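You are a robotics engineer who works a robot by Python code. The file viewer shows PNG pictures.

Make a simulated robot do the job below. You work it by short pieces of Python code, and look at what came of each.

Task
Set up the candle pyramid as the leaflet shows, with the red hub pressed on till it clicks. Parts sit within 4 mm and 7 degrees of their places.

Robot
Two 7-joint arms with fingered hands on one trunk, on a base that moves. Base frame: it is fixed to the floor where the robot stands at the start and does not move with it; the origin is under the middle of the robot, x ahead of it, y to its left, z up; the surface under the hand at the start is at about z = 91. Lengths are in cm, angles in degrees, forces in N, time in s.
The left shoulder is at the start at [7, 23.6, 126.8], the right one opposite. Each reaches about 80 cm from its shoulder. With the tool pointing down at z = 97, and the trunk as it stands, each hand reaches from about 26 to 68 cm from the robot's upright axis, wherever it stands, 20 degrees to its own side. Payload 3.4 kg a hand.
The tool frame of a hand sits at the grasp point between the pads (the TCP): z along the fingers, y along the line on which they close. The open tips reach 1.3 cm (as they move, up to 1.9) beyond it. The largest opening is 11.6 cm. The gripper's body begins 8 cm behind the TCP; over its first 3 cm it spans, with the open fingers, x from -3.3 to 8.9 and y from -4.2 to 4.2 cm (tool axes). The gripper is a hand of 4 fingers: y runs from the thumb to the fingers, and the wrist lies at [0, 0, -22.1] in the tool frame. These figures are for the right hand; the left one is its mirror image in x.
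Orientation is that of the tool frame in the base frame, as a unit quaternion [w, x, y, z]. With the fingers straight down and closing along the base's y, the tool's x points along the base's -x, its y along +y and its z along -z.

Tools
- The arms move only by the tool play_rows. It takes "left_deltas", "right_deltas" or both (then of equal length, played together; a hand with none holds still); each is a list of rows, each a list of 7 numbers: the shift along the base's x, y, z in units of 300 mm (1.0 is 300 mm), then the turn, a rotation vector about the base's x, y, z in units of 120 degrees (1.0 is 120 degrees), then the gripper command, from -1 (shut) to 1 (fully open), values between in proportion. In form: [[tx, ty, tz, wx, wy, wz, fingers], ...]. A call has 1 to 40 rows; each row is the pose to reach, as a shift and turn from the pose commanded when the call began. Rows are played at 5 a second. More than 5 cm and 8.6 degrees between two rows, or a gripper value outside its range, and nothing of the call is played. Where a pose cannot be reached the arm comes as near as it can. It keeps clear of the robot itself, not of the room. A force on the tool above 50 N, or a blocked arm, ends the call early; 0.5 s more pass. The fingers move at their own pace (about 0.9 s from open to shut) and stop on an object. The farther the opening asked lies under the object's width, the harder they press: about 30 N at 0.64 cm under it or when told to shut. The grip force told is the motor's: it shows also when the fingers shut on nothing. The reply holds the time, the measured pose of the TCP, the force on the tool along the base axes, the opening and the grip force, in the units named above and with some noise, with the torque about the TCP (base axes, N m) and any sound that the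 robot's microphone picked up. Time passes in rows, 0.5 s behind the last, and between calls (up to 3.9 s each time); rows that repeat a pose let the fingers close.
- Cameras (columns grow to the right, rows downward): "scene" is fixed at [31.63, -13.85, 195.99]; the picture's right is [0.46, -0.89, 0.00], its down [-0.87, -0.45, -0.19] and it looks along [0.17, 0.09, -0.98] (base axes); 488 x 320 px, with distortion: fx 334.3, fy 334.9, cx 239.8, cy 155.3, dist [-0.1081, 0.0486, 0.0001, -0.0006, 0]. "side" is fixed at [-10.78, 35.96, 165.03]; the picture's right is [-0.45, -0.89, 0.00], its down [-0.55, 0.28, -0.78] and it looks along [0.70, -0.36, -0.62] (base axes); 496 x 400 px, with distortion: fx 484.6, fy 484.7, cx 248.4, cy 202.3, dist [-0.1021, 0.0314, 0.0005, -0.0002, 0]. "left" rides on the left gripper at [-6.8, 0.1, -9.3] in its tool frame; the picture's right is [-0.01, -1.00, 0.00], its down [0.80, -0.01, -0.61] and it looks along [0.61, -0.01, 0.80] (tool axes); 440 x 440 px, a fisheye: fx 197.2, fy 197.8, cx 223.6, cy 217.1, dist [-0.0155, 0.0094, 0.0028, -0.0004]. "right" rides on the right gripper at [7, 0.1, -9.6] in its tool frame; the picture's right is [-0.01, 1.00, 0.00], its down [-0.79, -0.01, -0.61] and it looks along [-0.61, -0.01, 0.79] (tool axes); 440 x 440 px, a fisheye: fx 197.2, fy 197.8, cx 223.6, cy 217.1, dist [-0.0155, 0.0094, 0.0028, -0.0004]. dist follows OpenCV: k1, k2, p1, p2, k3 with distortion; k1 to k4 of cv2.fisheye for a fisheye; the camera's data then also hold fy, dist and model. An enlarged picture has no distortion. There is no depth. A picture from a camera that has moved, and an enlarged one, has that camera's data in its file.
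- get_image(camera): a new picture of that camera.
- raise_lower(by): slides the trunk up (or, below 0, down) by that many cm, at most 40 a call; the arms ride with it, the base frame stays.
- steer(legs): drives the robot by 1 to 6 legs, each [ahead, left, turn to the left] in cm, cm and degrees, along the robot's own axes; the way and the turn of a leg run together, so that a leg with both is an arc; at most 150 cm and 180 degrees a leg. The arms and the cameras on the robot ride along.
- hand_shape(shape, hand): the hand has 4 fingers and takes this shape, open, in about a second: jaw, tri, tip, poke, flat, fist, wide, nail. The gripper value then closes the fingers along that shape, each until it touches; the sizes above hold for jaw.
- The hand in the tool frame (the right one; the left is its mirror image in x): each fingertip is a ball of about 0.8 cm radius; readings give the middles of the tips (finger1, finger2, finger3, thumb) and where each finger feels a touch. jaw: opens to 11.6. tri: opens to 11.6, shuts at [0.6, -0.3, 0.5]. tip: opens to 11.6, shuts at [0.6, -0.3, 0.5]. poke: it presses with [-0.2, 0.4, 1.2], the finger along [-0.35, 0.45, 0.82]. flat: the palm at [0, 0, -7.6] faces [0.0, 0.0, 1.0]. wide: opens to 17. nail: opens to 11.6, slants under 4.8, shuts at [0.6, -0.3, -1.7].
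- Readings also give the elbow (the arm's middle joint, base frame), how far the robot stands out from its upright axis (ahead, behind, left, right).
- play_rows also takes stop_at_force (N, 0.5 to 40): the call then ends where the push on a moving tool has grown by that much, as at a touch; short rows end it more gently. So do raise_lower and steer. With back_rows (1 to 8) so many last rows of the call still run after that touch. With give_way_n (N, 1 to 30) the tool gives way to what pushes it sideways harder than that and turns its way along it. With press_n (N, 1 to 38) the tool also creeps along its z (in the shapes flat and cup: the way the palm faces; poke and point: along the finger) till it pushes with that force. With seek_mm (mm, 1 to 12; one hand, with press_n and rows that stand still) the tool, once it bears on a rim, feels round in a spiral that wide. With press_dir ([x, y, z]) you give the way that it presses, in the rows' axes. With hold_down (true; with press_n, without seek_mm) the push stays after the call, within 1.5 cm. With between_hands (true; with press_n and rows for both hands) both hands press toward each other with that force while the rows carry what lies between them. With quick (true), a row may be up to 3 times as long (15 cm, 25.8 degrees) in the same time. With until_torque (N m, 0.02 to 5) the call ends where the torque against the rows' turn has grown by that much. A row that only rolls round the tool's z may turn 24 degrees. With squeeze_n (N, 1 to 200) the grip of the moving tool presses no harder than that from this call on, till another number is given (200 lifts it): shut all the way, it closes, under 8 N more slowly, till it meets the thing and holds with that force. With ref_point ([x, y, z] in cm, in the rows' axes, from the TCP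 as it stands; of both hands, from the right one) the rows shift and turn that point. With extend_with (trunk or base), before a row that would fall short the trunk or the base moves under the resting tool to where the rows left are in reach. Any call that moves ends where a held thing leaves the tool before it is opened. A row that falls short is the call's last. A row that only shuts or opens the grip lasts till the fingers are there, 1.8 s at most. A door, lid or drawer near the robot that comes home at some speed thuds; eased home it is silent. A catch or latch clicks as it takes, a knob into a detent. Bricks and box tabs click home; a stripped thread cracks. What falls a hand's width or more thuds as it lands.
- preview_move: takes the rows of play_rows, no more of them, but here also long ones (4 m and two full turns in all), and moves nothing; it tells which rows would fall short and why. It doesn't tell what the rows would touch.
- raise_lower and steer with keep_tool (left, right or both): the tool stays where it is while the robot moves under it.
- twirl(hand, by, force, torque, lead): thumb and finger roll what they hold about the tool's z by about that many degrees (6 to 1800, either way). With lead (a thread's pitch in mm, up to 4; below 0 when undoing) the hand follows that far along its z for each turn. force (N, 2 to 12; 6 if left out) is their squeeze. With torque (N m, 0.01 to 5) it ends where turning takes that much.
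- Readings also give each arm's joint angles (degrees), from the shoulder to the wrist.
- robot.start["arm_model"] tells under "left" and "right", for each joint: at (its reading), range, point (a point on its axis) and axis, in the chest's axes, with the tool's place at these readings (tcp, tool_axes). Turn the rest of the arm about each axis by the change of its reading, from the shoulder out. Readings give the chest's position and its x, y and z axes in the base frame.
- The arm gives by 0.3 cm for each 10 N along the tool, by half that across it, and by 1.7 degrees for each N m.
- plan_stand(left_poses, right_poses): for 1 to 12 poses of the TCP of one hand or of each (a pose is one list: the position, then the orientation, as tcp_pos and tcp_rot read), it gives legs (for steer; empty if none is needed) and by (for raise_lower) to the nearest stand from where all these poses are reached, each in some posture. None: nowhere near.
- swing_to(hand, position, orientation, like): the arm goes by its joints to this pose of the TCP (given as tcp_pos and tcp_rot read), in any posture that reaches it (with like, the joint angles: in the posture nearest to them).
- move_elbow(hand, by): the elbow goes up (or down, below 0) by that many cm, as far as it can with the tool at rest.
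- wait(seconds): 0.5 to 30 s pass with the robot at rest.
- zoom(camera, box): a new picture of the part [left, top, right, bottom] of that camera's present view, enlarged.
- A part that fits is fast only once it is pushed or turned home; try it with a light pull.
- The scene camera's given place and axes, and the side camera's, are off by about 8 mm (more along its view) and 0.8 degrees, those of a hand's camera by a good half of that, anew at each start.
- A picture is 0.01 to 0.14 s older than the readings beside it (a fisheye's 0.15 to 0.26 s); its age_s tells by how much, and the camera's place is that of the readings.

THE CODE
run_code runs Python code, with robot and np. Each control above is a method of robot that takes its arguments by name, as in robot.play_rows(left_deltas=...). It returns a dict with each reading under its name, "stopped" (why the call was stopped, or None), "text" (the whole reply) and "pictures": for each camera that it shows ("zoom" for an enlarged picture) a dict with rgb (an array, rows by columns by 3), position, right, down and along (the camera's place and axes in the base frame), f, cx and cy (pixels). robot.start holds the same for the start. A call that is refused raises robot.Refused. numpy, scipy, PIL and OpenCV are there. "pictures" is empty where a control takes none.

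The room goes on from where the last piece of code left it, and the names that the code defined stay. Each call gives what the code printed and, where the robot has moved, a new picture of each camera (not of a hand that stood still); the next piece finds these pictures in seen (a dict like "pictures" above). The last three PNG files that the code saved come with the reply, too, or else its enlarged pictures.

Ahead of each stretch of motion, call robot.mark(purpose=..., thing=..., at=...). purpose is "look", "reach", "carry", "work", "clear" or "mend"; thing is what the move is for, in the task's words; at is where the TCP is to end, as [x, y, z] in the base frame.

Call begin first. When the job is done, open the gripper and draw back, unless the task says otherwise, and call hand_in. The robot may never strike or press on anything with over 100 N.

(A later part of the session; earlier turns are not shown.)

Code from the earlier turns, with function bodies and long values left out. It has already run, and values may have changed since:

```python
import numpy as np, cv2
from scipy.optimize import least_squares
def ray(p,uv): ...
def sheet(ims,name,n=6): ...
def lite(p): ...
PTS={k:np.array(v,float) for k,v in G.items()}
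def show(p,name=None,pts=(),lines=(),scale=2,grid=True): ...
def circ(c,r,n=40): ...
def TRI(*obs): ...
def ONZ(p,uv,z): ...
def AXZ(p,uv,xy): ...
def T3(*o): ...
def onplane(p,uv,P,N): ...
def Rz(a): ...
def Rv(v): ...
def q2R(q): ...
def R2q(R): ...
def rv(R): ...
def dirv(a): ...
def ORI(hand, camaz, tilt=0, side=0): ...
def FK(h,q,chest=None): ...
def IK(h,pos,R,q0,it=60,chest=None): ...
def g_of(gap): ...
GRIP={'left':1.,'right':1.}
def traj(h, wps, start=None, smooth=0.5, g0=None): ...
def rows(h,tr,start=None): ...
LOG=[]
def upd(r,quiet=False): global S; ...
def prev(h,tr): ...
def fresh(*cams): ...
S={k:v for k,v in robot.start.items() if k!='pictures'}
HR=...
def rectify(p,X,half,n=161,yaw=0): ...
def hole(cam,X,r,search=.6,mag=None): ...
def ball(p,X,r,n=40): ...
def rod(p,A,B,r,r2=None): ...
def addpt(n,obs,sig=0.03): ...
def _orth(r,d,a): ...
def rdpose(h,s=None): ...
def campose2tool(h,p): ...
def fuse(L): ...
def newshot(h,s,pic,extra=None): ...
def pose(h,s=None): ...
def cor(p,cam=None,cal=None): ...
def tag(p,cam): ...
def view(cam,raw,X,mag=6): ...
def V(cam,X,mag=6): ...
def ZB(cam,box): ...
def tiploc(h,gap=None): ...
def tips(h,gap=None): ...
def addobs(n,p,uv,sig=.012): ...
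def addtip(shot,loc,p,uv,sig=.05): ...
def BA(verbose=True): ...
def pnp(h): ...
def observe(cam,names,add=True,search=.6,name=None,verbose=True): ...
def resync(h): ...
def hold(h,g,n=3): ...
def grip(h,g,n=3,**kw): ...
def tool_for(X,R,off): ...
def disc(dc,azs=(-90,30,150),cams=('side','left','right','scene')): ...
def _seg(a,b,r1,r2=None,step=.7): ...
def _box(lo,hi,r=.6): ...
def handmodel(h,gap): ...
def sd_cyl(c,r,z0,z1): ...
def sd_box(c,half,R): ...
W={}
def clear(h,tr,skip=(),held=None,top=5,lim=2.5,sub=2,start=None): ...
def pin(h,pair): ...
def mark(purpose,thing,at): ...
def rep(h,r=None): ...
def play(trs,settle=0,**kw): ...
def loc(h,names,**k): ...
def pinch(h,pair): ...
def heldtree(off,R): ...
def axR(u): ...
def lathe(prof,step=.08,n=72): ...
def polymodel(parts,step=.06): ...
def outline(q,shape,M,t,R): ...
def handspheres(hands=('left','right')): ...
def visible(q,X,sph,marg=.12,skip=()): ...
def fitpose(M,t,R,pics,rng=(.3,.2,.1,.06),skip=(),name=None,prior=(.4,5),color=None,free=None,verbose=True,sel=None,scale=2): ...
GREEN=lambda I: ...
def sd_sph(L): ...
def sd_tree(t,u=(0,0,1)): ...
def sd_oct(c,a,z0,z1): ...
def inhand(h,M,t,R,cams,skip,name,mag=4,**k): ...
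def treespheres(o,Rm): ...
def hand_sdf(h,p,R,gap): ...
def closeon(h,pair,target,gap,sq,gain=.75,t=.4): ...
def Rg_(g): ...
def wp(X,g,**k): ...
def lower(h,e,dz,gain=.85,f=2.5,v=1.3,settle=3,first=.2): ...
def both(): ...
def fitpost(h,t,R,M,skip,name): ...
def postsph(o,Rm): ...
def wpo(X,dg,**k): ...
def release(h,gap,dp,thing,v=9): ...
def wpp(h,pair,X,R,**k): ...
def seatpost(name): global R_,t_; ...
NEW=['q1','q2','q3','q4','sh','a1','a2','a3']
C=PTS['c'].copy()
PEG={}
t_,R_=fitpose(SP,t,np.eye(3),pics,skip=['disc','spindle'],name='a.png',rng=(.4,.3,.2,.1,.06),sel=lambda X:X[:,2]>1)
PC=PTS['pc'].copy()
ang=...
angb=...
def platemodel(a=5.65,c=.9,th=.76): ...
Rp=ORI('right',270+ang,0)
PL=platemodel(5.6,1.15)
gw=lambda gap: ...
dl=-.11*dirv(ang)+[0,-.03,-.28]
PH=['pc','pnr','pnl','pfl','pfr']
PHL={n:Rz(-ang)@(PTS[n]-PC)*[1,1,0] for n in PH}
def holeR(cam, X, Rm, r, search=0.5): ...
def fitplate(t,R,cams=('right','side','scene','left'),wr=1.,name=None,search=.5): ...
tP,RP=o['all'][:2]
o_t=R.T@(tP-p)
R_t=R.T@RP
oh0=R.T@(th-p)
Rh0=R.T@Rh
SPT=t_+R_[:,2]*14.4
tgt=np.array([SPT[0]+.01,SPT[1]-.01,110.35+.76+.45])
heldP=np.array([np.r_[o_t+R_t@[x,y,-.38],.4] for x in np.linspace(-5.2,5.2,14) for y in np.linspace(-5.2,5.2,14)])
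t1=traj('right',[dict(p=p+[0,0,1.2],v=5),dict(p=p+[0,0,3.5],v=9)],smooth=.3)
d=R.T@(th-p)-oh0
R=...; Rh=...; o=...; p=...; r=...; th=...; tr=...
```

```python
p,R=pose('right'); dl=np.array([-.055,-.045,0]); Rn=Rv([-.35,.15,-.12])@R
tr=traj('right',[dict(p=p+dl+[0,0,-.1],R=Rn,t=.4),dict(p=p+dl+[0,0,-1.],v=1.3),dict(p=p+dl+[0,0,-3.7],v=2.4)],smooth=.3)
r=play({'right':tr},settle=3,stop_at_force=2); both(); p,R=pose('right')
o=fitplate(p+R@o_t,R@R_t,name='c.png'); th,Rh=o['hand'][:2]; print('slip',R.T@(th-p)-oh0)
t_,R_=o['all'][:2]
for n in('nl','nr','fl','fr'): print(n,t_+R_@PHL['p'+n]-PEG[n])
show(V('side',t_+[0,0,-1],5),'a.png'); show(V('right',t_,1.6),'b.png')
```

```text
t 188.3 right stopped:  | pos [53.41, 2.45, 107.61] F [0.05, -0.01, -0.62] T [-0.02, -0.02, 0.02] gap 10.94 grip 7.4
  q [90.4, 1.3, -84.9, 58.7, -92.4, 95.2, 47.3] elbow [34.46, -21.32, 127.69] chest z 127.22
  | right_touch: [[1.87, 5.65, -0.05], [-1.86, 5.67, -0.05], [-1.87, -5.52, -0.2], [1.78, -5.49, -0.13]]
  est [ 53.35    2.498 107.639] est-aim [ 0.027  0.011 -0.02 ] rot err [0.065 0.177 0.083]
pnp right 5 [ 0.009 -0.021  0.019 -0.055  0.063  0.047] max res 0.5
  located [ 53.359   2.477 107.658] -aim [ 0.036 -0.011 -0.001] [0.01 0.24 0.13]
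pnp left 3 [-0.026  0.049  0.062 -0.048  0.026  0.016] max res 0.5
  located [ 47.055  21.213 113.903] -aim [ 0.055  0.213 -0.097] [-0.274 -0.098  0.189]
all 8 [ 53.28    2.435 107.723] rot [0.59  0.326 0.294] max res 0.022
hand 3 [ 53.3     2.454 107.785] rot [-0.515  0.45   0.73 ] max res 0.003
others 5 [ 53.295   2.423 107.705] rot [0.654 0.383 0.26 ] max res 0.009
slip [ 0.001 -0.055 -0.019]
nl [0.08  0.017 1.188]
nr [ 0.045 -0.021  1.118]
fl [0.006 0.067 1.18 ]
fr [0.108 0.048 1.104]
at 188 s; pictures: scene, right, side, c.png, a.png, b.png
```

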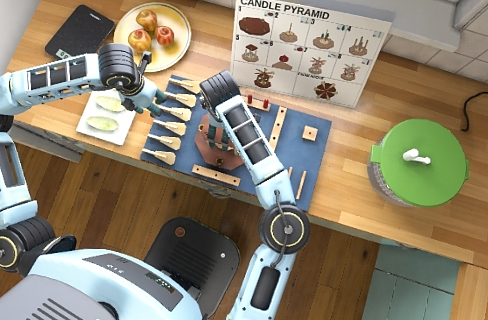

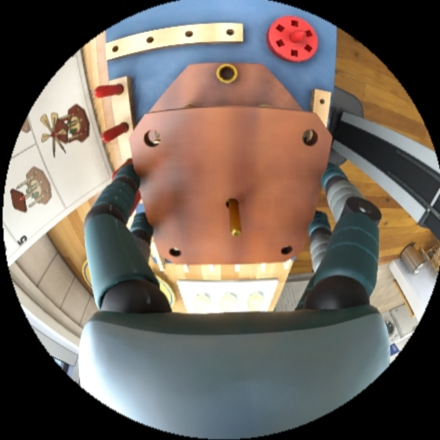

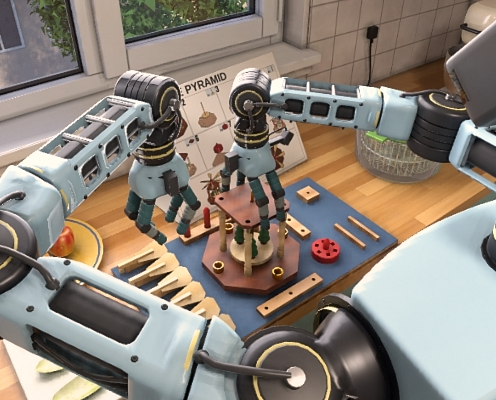

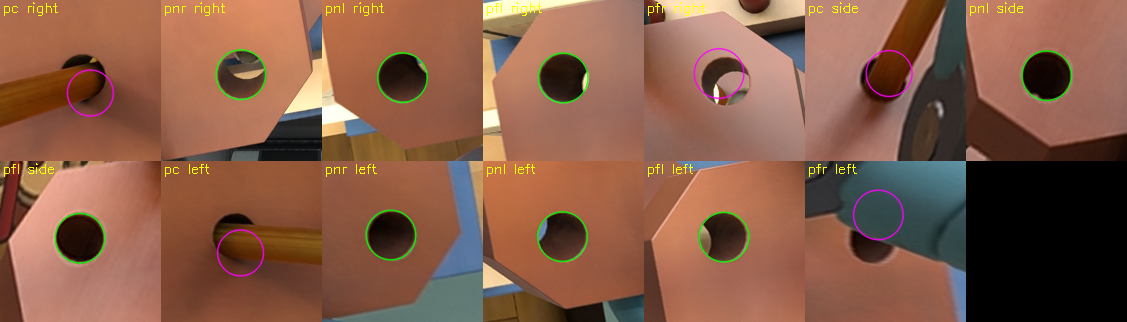

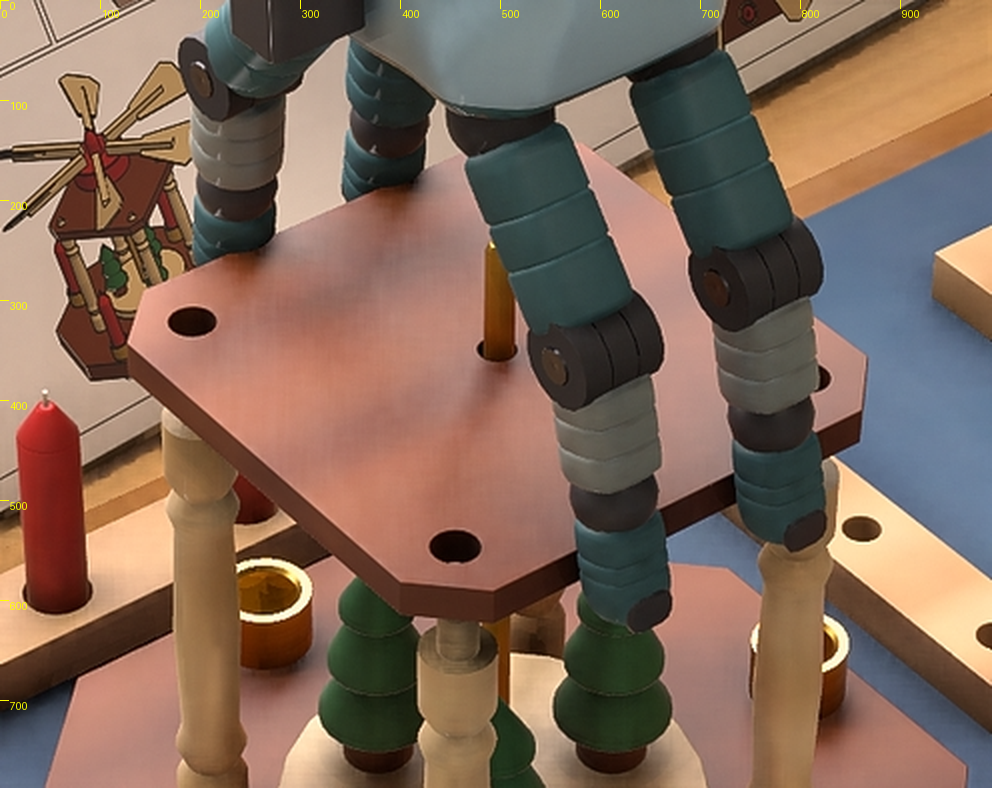

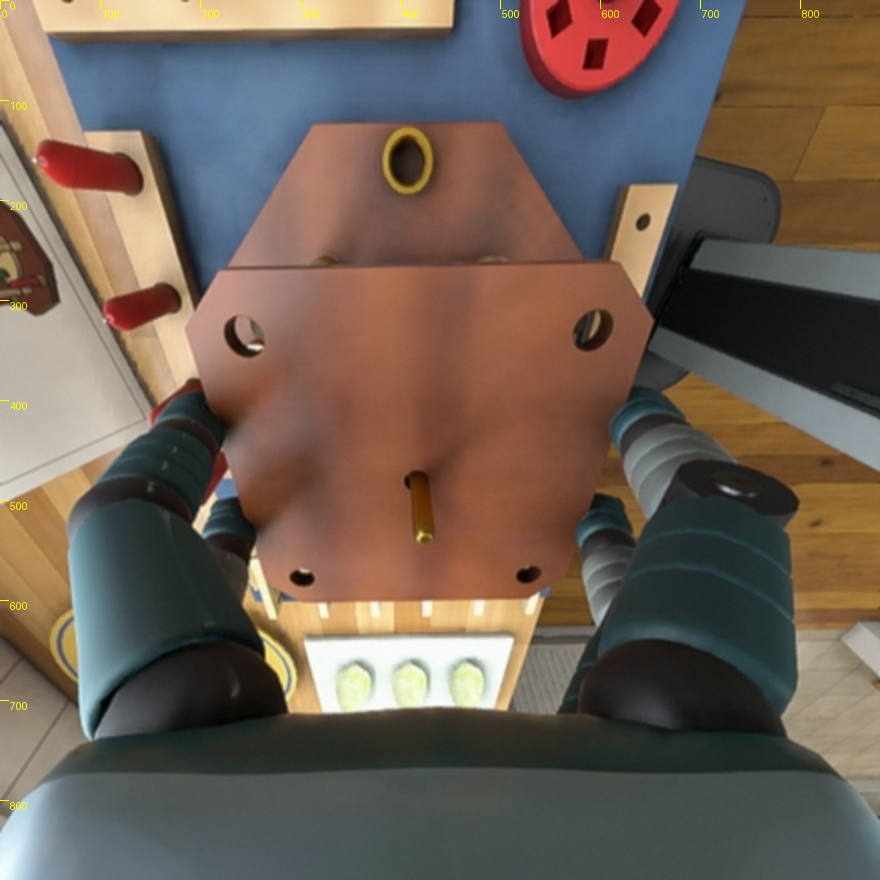

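```python
p,R=pose('right'); dl=np.array([-.06,-.025,0]); Rn=Rv([-.2,-.2,-.25])@R
tr=traj('right',[dict(p=p+dl+[0,0,-.15],R=Rn,t=.4),dict(p=p+dl+[0,0,-1.6],v=1.3)],smooth=.2)
r=play({'right':tr},settle=3,stop_at_force=2.5); both(); p,R=pose('right')
t_=p+R@o_t; R_=R@R_t
pics=[V('side',t_,5),V('left',t_,4),V('scene',t_,6)]
t_,R_=fitpose(PL,t_,R_,pics,name='c.png',rng=(.2,.1,.06),skip=['spindle']); print(t_,rv(R_@Rz(-angb)))
show(V('side',t_+[0,0,-1],5),'a.png'); show(V('right',t_,1.6),'b.png')
```

```text
t 190.9 right stopped:  | pos [53.26, 2.51, 106.04] F [0.1, 0.37, -0.57] T [0.0, 0.0, -0.01] gap 10.94 grip 7.7
  q [89.0, 1.8, -85.9, 60.2, -93.4, 93.7, 48.6] elbow [34.5, -21.53, 127.1] chest z 127.22
  | right_touch: [[1.94, 5.73, -0.13], [-1.89, 5.68, -0.14], [-1.93, -5.48, -0.21], [1.78, -5.52, -0.07]]
  est [ 53.283   2.478 106.07 ] est-aim [-0.016  0.026  0.012] rot err [-0.021 -0.089 -0.071]
pnp right 5 [-0.022 -0.028  0.049 -0.105 -0.    -0.127] max res 0.5
  located [ 53.261   2.45  106.119] -aim [-0.038 -0.002  0.061] [-0.126 -0.09  -0.197]
pnp left 5 [-0.044  0.042  0.063 -0.026  0.02   0.021] max res 0.7
  located [ 47.047  21.201 113.904] -aim [ 0.047  0.201 -0.096] [-0.251 -0.104  0.195]
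fit [ 53.155   2.404 106.16 ] axis [ 0.001 -0.009  1.   ] tilt 0.5 n [257, 149, 130] med [0.01, 0.02, 0.01]
[ 53.155   2.404 106.16 ] [0.524 0.052 0.002]
at 191 s; pictures: scene, right, side, a.png, b.png
```

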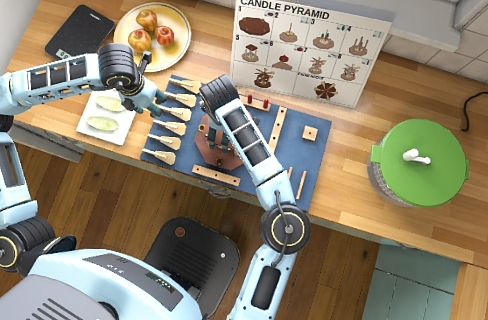

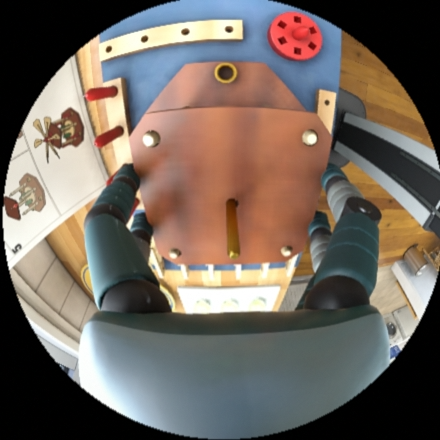

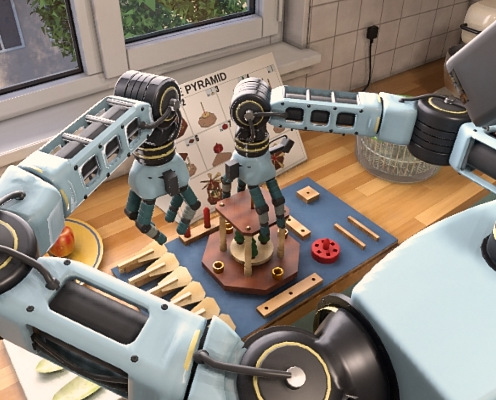

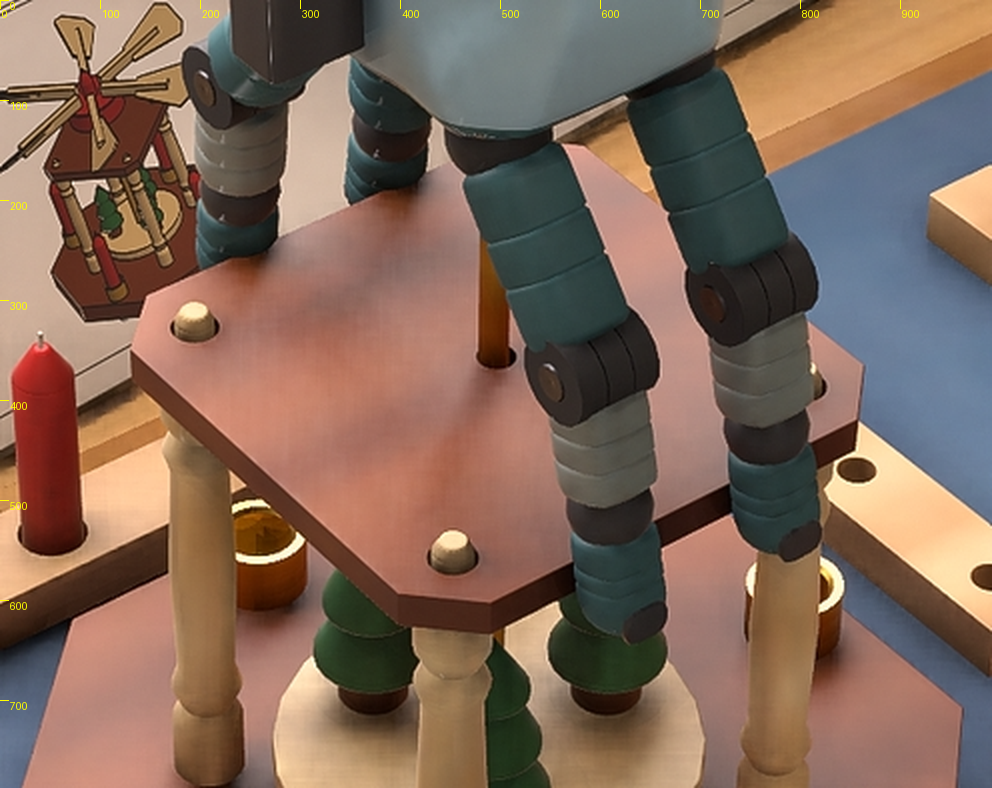

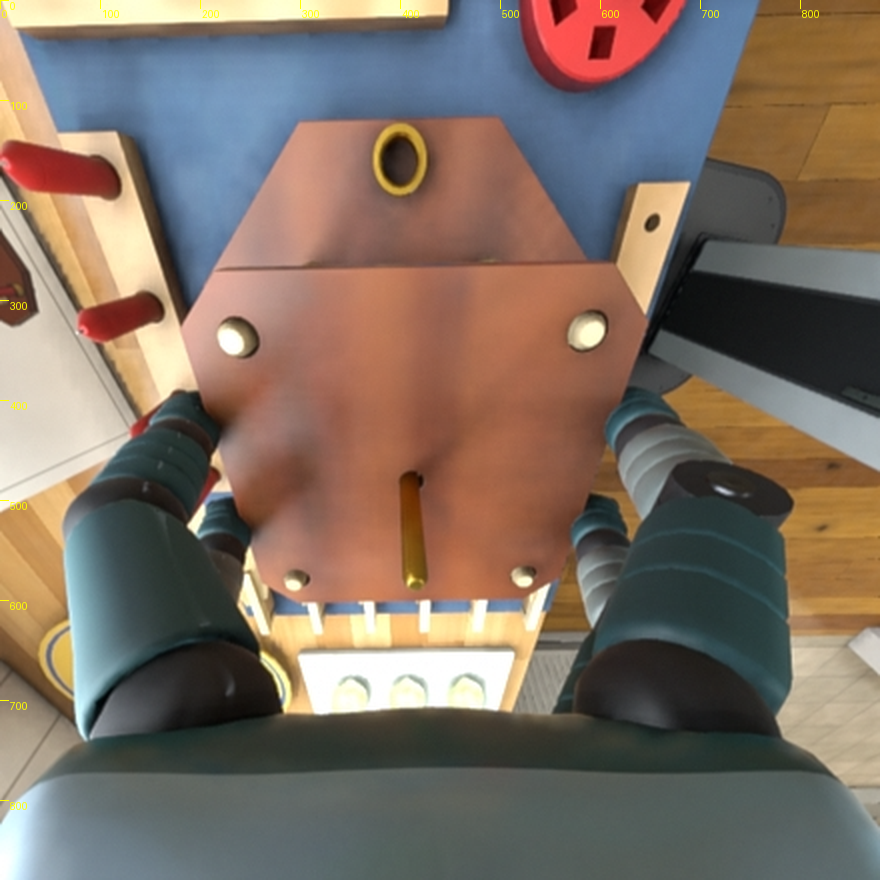

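```python
SPAN={'right':17.,'left':11.6}
def g_of(gap,h='left'): return float(np.clip(gap/SPAN[h]*2-1,-1,1))
def clear(h,tr,skip=(),held=None,top=5,lim=2.5,sub=2,start=None,gap=None):
    best={}; p0,R0_=start or pose(h); last=(p0,R0_,GRIP[h] if start is None else tr[0][2])
    for i,(p,R,g) in enumerate(tr):
        for s in np.arange(1,sub+1)/sub:
            pp=last[0]+(p-last[0])*s; RR=Rv(rv(R@last[1].T)*s)@last[1]; gg=last[2]+(g-last[2])*s
            M=handmodel(h,min(max((gg+1)*SPAN[h]/2,0),12) if gap is None else gap)
            if held is not None: M['held']=np.array(held)
            for n,v in M.items():
                P=v[:,:3]@RR.T+pp
                for w,f in W.items():
                    if w in skip or (n,w) in skip: continue
                    d=(f(P)-v[:,3]).min()
                    if d<lim and d<best.get((n,w),(9,))[0]: best[(n,w)]=(d,i)
        last=(p,R,g)
    L=sorted(best.items(),key=lambda a:a[1][0])[:top]
    print('clearance (%d rows):'%len(tr),', '.join('%s/%s %.1f@%d'%(k[0],k[1],v[0],v[1]) for k,v in L))
W['plate']=sd_box([C[0],C[1],105.75],[5.6,5.6,.4],Rz(angb))
W['prack']=sd_box(list((PTS['q1']+PTS['q4'])[:2]/2)+[92.7],[8.3,1.25,.67],Rz(angb))
H0=PTS['hubtip']*[1,1,0]+[.04,.02,93.8]
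HUB=lathe([(-1.72,2.9),(-1.62,3.0),(-.1,3.0),(0,2.9),(0,.69),(1.6,.69),(2.3,.42),(2.75,.05)])
pics=[V('side',H0,6),V('scene',H0,6),V('right',H0,6)]
tH,RH=fitpose(HUB,H0,np.eye(3),pics,skip=['hub','knob'],name='a.png',rng=(.3,.2,.1,.06))
show(pics[2],'b.png')
```

```text
fit [ 47.966 -12.434  93.693] axis [-0.02   0.03   0.999] tilt 2.1 n [155, 25, 141] med [0.009, 0.05, 0.013]
at 191 s; pictures: a.png, b.png
```

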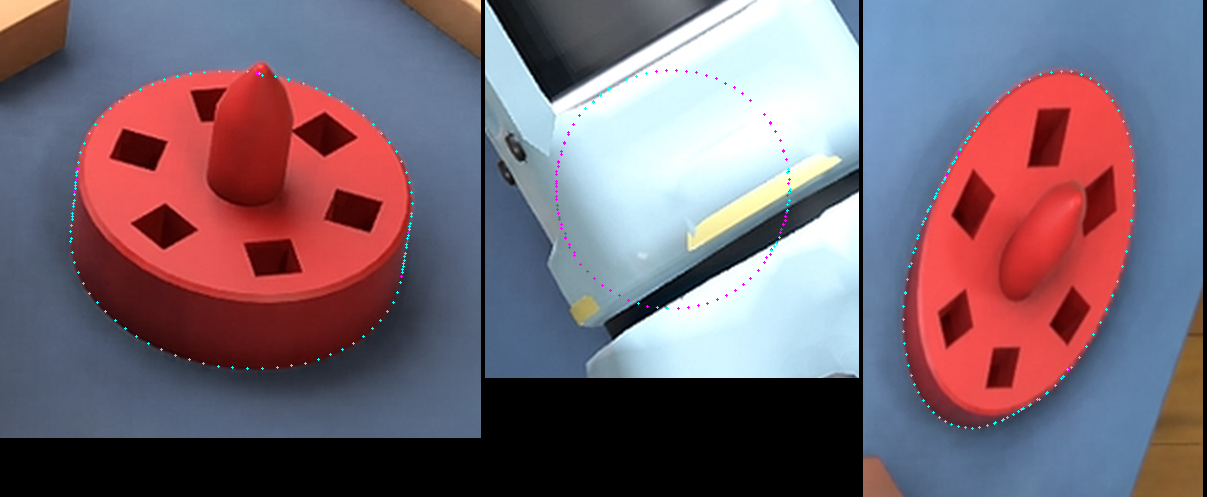

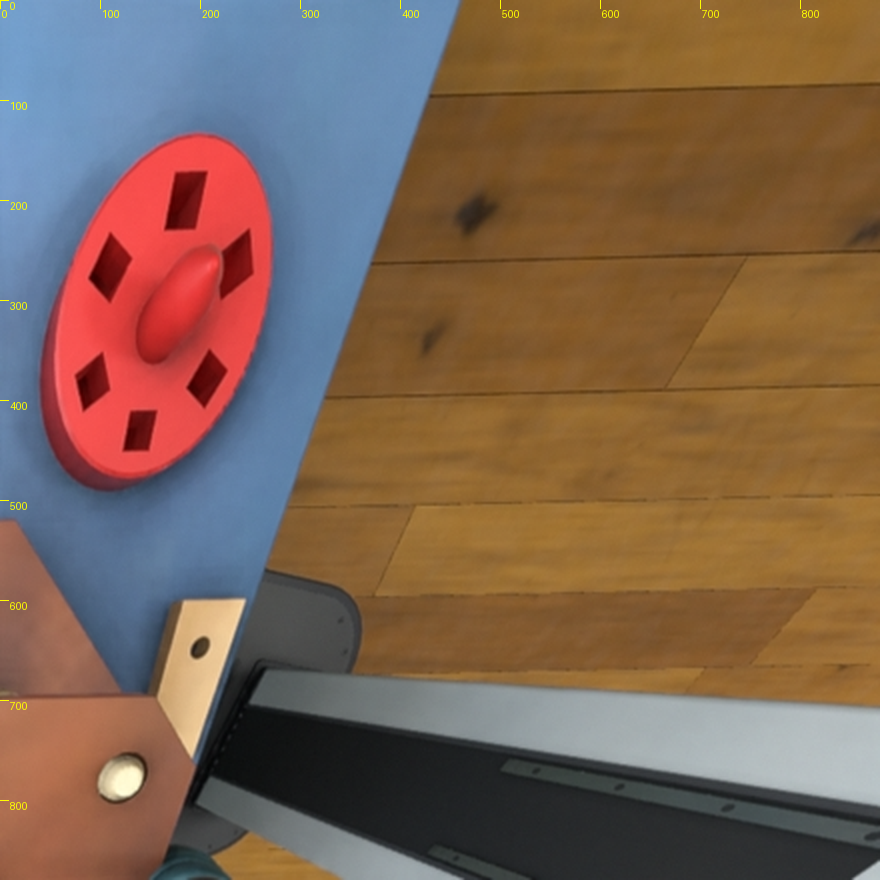

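```python
H0=np.array([47.96,-12.43,93.75])
p,R=pose('right'); gR=lambda x:g_of(x,'right')
t1=hold('right',gR(13),2)
t2=traj('right',[dict(p=p+[0,0,2.4],v=8),dict(p=p+dirv(280)*9+[-1.5,0,2.6],R=Rp,v=16),dict(p=H0+[.3,-.5,9],g=gR(8),v=16),dict(p=H0+[0,0,3.6],g=gR(6.6),v=13),dict(p=H0+[0,0,1.9],v=4)],g0=gR(13))
clear('right',t2,start=(p,R)); prev('right',t1+t2)
```

```text
clearance (15 rows): B/plate 0.2@0, A/plate 0.2@0, B/Pfr 0.6@5, A/hub 1.1@14, A/Pfr 1.1@3
17 rows; every row is in reach
at 191 s; pictures: scene, side
```

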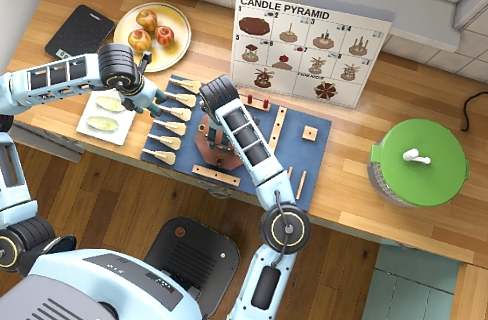

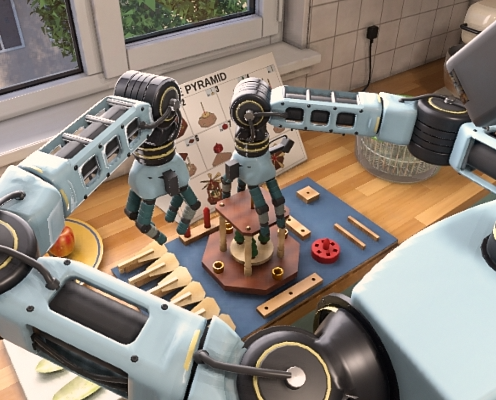

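```python
p,R=pose('right')
t1=hold('right',gR(13),2)+traj('right',[dict(p=p+[0,0,2.9],v=8)],g0=gR(13),smooth=.3)
mark('clear','top plate',t1[-1][0]); r=play({'right':t1})
p,R=pose('right')
t2=traj('right',[dict(p=p+dirv(280)*9+[-1.5,0,.3],R=Rp,v=16),dict(p=H0+[.3,-.5,9],g=gR(8),v=16),dict(p=H0+[0,0,3.6],g=gR(6.6),v=13),dict(p=H0+[0,0,1.9],v=4)])
clear('right',t2); mark('reach','red hub',H0+[0,0,-.1]); r=play({'right':t2},settle=3); both()
pics=[V('side',H0,6),V('right',H0,4),V('left',H0,8)]
tH,RH=fitpose(HUB,H0,np.eye(3),pics,skip=['hub','knob'],name='a.png',rng=(.3,.2,.1,.06),free=[0,1,2])
t_=C*[1,1,0]+[0,0,106.1]
pics=[V('side',t_,5),V('left',t_,4),V('scene',t_,6)]
t_,R_=fitpose(PL,t_,Rz(angb),pics,name='c.png',rng=(.2,.1,.06),skip=['spindle','plate']); print(t_,rv(R_@Rz(-angb))); PLT=t_.copy()
show(V('right',H0,3),'b.png')
```

```text
t 193.4 right stopped:  | pos [53.15, 2.51, 109.05] F [-0.8, 0.7, 0.0] T [-0.03, 0.03, -0.03] gap 12.85 grip 0.0
  q [91.7, 1.4, -84.4, 59.4, -92.0, 96.3, 48.4] elbow [34.15, -21.31, 128.29] chest z 127.22
  est [ 53.243   2.477 109.025] est-aim [-0.018  0.027  0.005] rot err [ 0.026 -0.083  0.048]
clearance (13 rows): B/Pfr 1.1@3, A/hub 1.1@12, B/hub 1.1@12, B/plate 1.3@3, B/base 1.6@12
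t 197.3 right stopped:  | pos [48.05, -12.42, 95.64] F [0.06, -0.05, 0.01] T [-0.01, -0.02, 0.02] gap 6.51 grip 0.0
  q [78.3, 35.7, -91.4, 95.4, -100.6, 82.8, 50.5] elbow [30.57, -37.09, 122.52] chest z 127.2
  est [ 48.011 -12.446  95.636] est-aim [ 0.051 -0.016 -0.014] rot err [-0.117  0.004  0.056]
pnp right 6 [-0.047 -0.119  0.041  0.009  0.018 -0.088] max res 0.5
  located [ 47.964 -12.566  95.678] -aim [ 0.004 -0.136  0.028] [-0.109  0.022 -0.032]
pnp left 5 [ 0.025 -0.015  0.033 -0.015 -0.075  0.02 ] max res 0.4
  located [ 47.006  21.124 113.908] -aim [ 0.006  0.124 -0.092] [-0.219 -0.164  0.224]
fit [ 47.872 -12.437  93.882] axis [0. 0. 1.] tilt 0.0 n [18, 23] med [0.008, 0.005]
fit [ 53.178   2.416 106.15 ] axis [ 0.003 -0.003  1.   ] tilt 0.2 n [384, 239, 418] med [0.007, 0.027, 0.012]
[ 53.178   2.416 106.15 ] [ 0.168  0.153 -0.05 ]
at 197 s; pictures: scene, right, side, a.png, b.png
```

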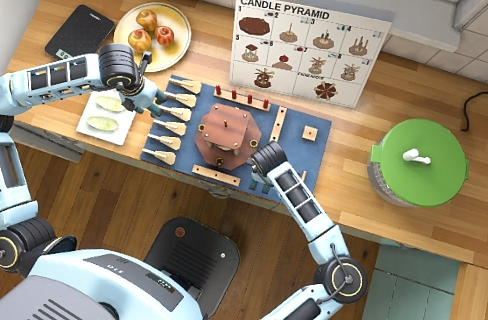

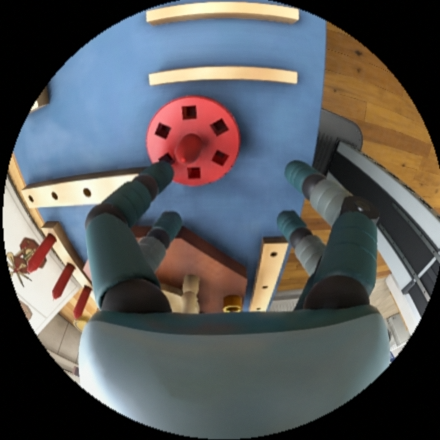

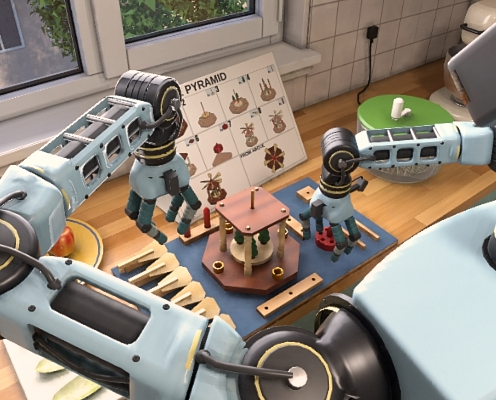

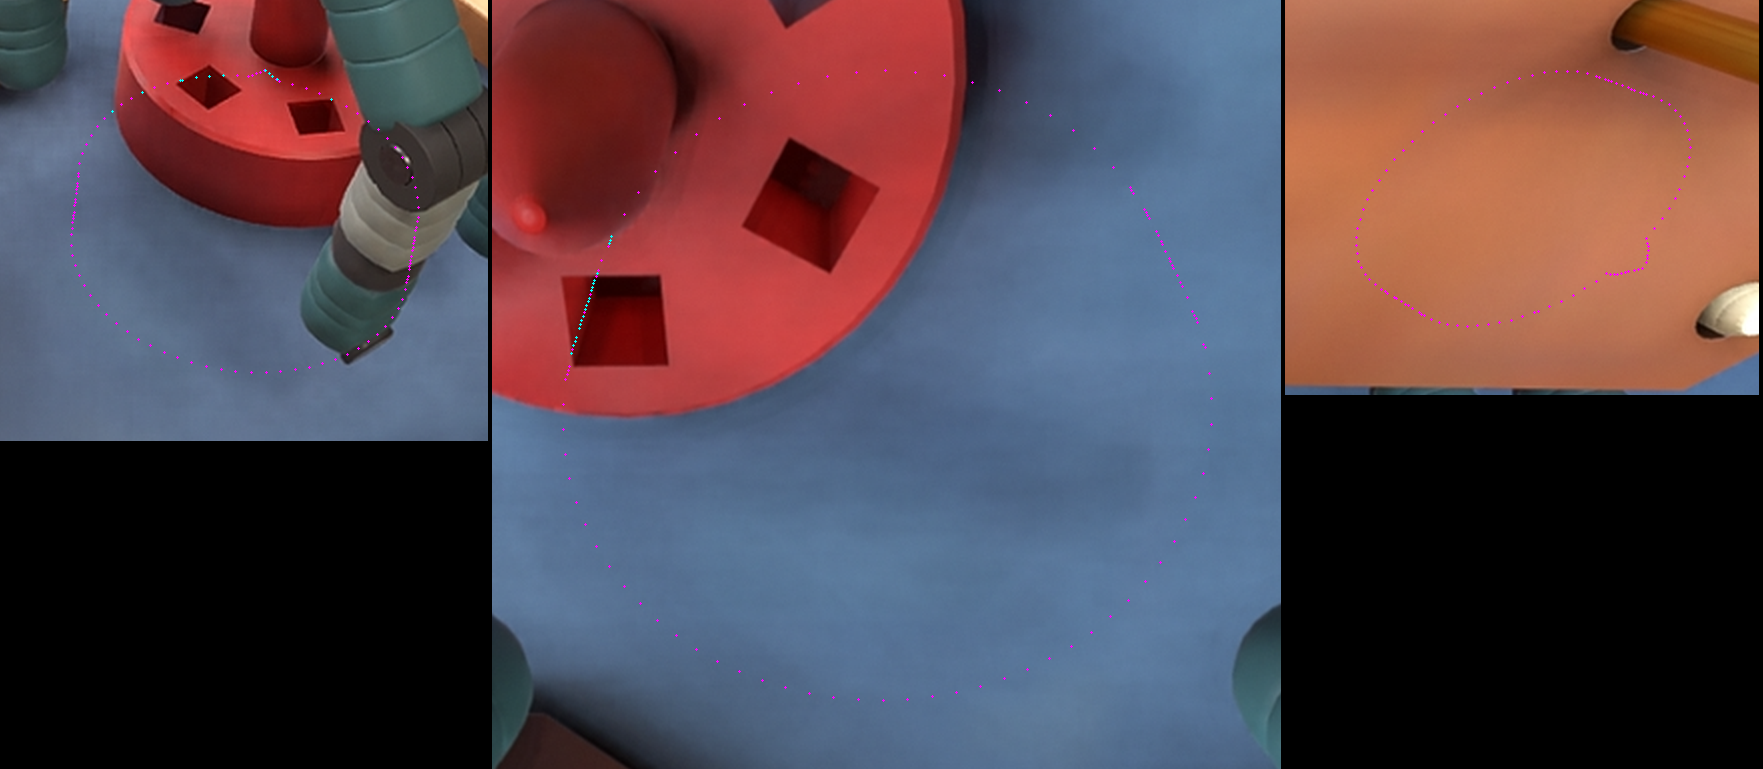

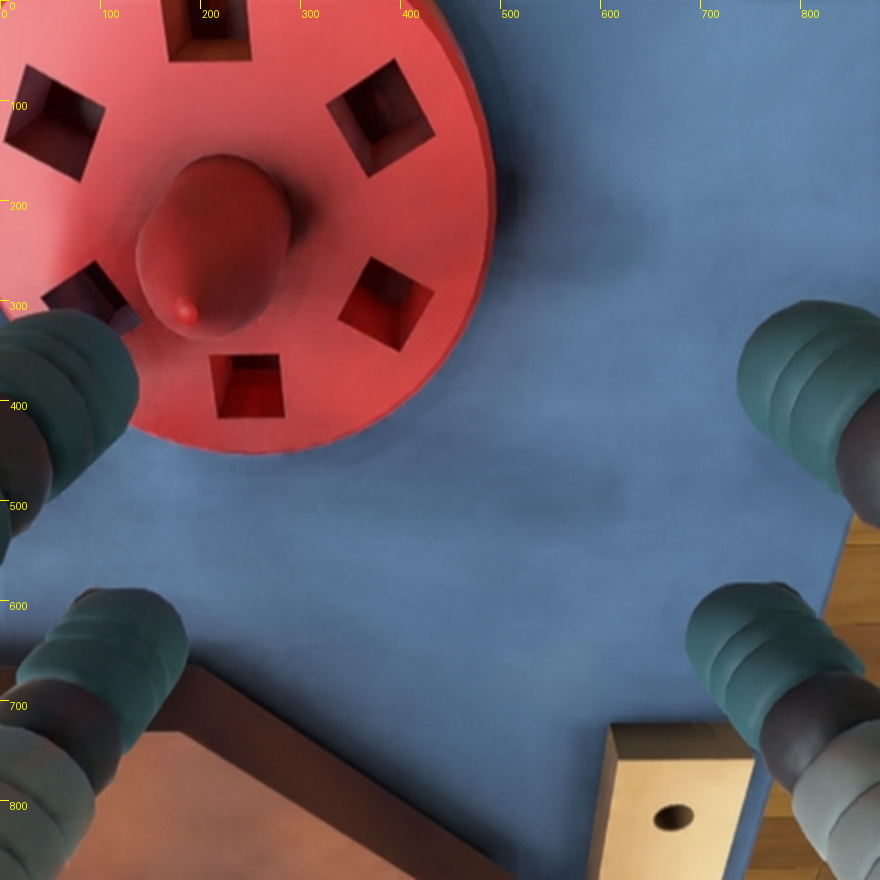

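```python
for l in LOG[-2:]: print(l['text'][:1500]); print('--')
q=V('right',H0,3); X=ONZ(q,(228,218),93.75); print(X)
pics=[V('side',X,6),V('right',X,3),V('scene',X,6)]
tH,RH=fitpose(HUB,X,np.eye(3),pics[:2],skip=['hub','knob'],name='a.png',rng=(.5,.3,.2,.1,.06),free=[0,1,2])
show(V('right',X,1.5),'b.png')
show(V('side',C+[0,0,0],2),'c.png')
```

```text
time: 193.4
left_tcp_pos: [47.06, 21.13, 113.86]
left_tcp_rot: [0.001, -0.089, 0.996, -0.002]
left_contact_force: [-0.8, 1.7, -0.2]
left_wrist_torque: [0.0, 0.01, 0.0]
left_finger_gap: 2.01
left_gripper_force: 0.0
left_shape: jaw
left_fingertips: [[-1.93, 1.73, 0.34], [1.98, 1.71, 0.37], [1.9, -1.74, 0.55], [-1.84, -1.81, 0.53]]
left_joint angles: [109.4, 50.9, -98.2, 102.6, -76.7, 93.7, -28.5]
left_elbow: [25.55, 42.9, 133.27]
right_tcp_pos: [53.15, 2.51, 109.05]
right_tcp_rot: [0.006, 0.764, -0.645, 0.005]
right_contact_force: [-0.8, 0.7, 0.0]
right_wrist_torque: [-0.03, 0.03, -0.03]
right_finger_gap: 12.85
right_gripper_force: 0.0
right_shape: wide
right_fingertips: [[1.89, 7.29, 0.11], [-1.92, 7.35, 0.0], [-1.9, -7.3, 0.11], [1.8, -7.35, 0.09]]
right_joint angles: [91.7, 1.4, -84.4, 59.4, -92.0, 96.3, 48.4]
right_elbow: [34.15, -21.31, 128.29]
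right joints allow a turn about the tool's z of: [120.0, -220.0]
trunk travel left (down, up): [-77.9, 16.1]
robot x, y, heading: [-0.52, -0.13, 0.3]
stands out: [61.9, 26.3, 50.0, 29.0]
chest position: [0.36, 0.12, 127.22]
chest axes: [[1.0, 0.0, -0.0032], [0.0, 1.0, -0.001], [0.0032, 0.001, 1.0]]
--
time: 197.3
left_tcp_pos: [46.95, 21.14, 113.86]
left_tcp_rot: [0.001, -0.089, 0.996, -0.002]
left_contact_force: [0.2, -0.2, -0.2]
left_mean force: [-0.08, 0.04, -0.05]
left_wrist_torque: [-0.02, 0.01, 0.0]
left_finger_gap: 2.01
left_gripper_force: 0.0
left_shape: jaw
left_fingertips: [[-1.93, 1.73, 0.34], [1.98, 1.71, 0.37], [1.9, -1.74, 0.55], [-1.84, -1.81, 0.53]]
left_joint angles: [109.5, 50.9, -98.2, 102.6, -76.7, 93.8, -28.5]
left_elbow: [25.55, 42.9, 133.27]
right_tcp_pos: [48.05, -12.42, 95.64]
right_tcp_rot: [0.001, 0.767, -0.642, 0.001]
right_contact_force: [0.2, 1.4, -0.4]
right_mean force: [0.06, -0.05, 0.01]
right_wrist_torque: [-0.01, -0.02, 0.02]
right_finger_gap: 6.51
right_gripper_force: 0.0
right_shape: wide
right_fingertips: [[1.91, 4.17, 0.5], [-1.86, 4.09, 0.47], [-1.89, -4.08, 0.46], [1.86, -4.15, 0.46]]
right_joint angles: [78.3, 35.7, -91.4, 95.4, -100.6, 82.8, 50.5]
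right_elbow: [30.57, -37.09, 122.52]
right joints allow a turn about the tool's z of: [120.0, -220.0]
trunk travel left (down, up): [-77.9, 16.1]
robot x, y, heading: [-0.52, -0.13, 0.3]
stands out: [56.6, 26.3, 49.9, 43.5]
chest position: [0.35, 0.13, 127.2]
chest axes: [[1.0, 0.0, -0.003], [0.0, 1.0, -0.0003], [0.003, 0.0003, 1.0]]
--
[ 50.82 -15.3   93.75]
fit [ 50.819 -15.275  93.697] axis [0. 0. 1.] tilt 0.0 n [65, 136] med [0.027, 0.007]
at 197 s; pictures: a.png, b.png, c.png
```

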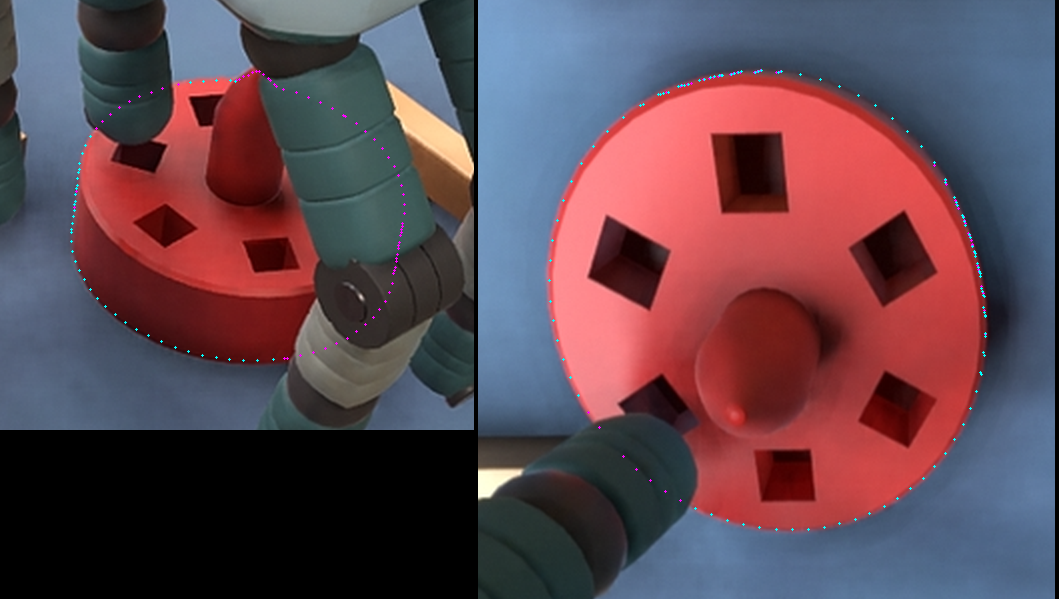

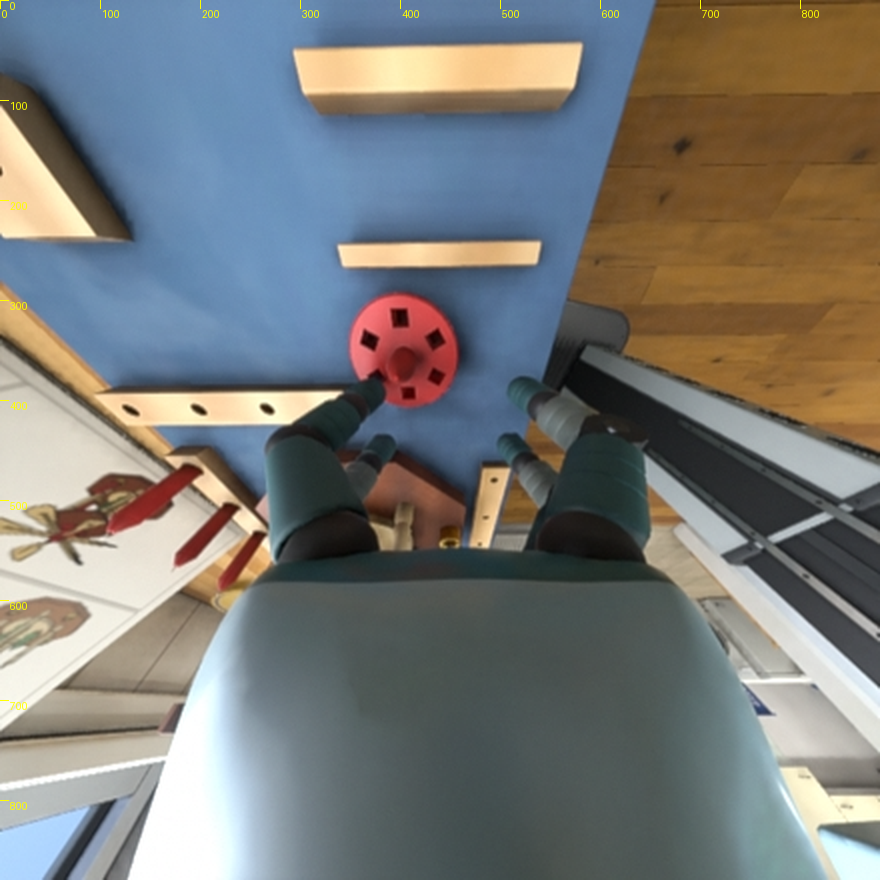

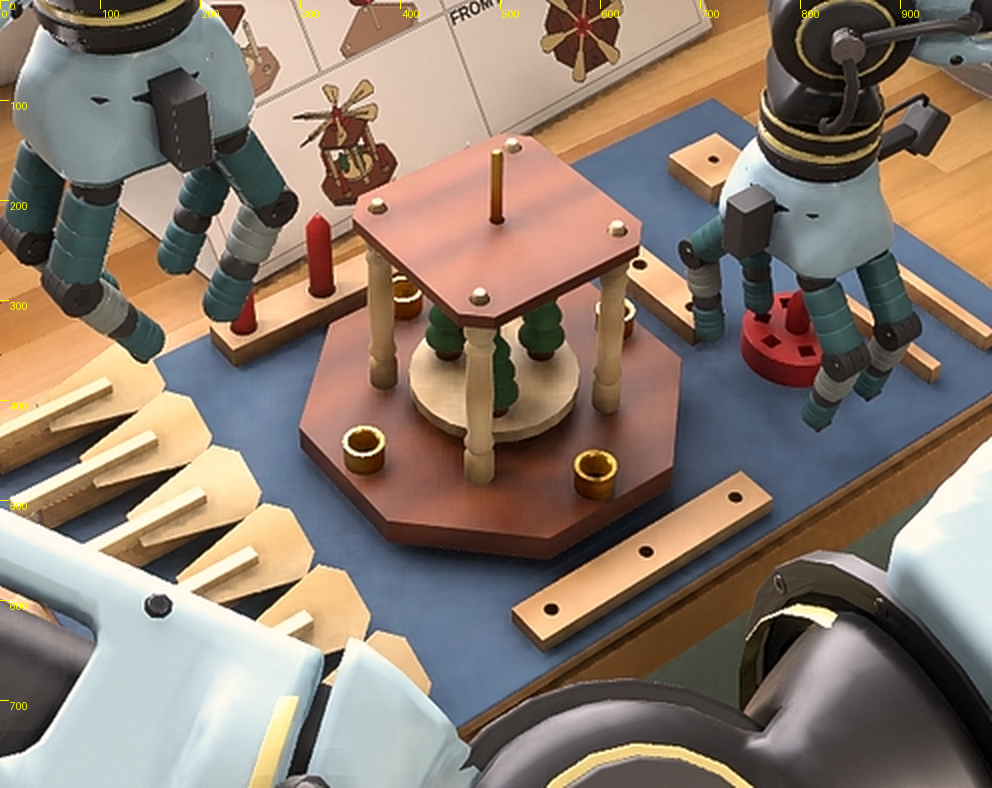

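```python
H0=tH.copy()
q=V('right',H0,1.5)
bar=[ONZ(q,uv,93.2) for uv in((338,244),(541,241),(539,265),(343,267))]
print([(b-H0)@Rz(angb) for b in bar])
q2=V('right',H0+dirv(280)*4.5,3); show(q2,'a.png')
e1=dirv(angb); e2=dirv(angb+90)
rk=[PTS['q1']+e1*a+e2*b for a,b in((-1.3,-1.1),(15.1,-1.1),(15.1,1.1),(-1.3,1.1),(-1.3,-1.1))]
q3=V('right',PTS['q2'],3); show(q3,'b.png',lines=[rk])
q4=V('side',PTS['q1'],6); show(q4,'c.png',lines=[rk,bar+bar[:1]])
print((PTS['q1']-H0)@Rz(angb))
```

```text
[array([ 2.436, -4.775, -0.497]), array([-6.411, -4.782, -0.497]), array([-6.549, -3.986, -0.497]), array([ 2.447, -4.006, -0.497])]
[ 4.995  3.201 -0.333]
at 197 s; pictures: a.png, b.png, c.png
```

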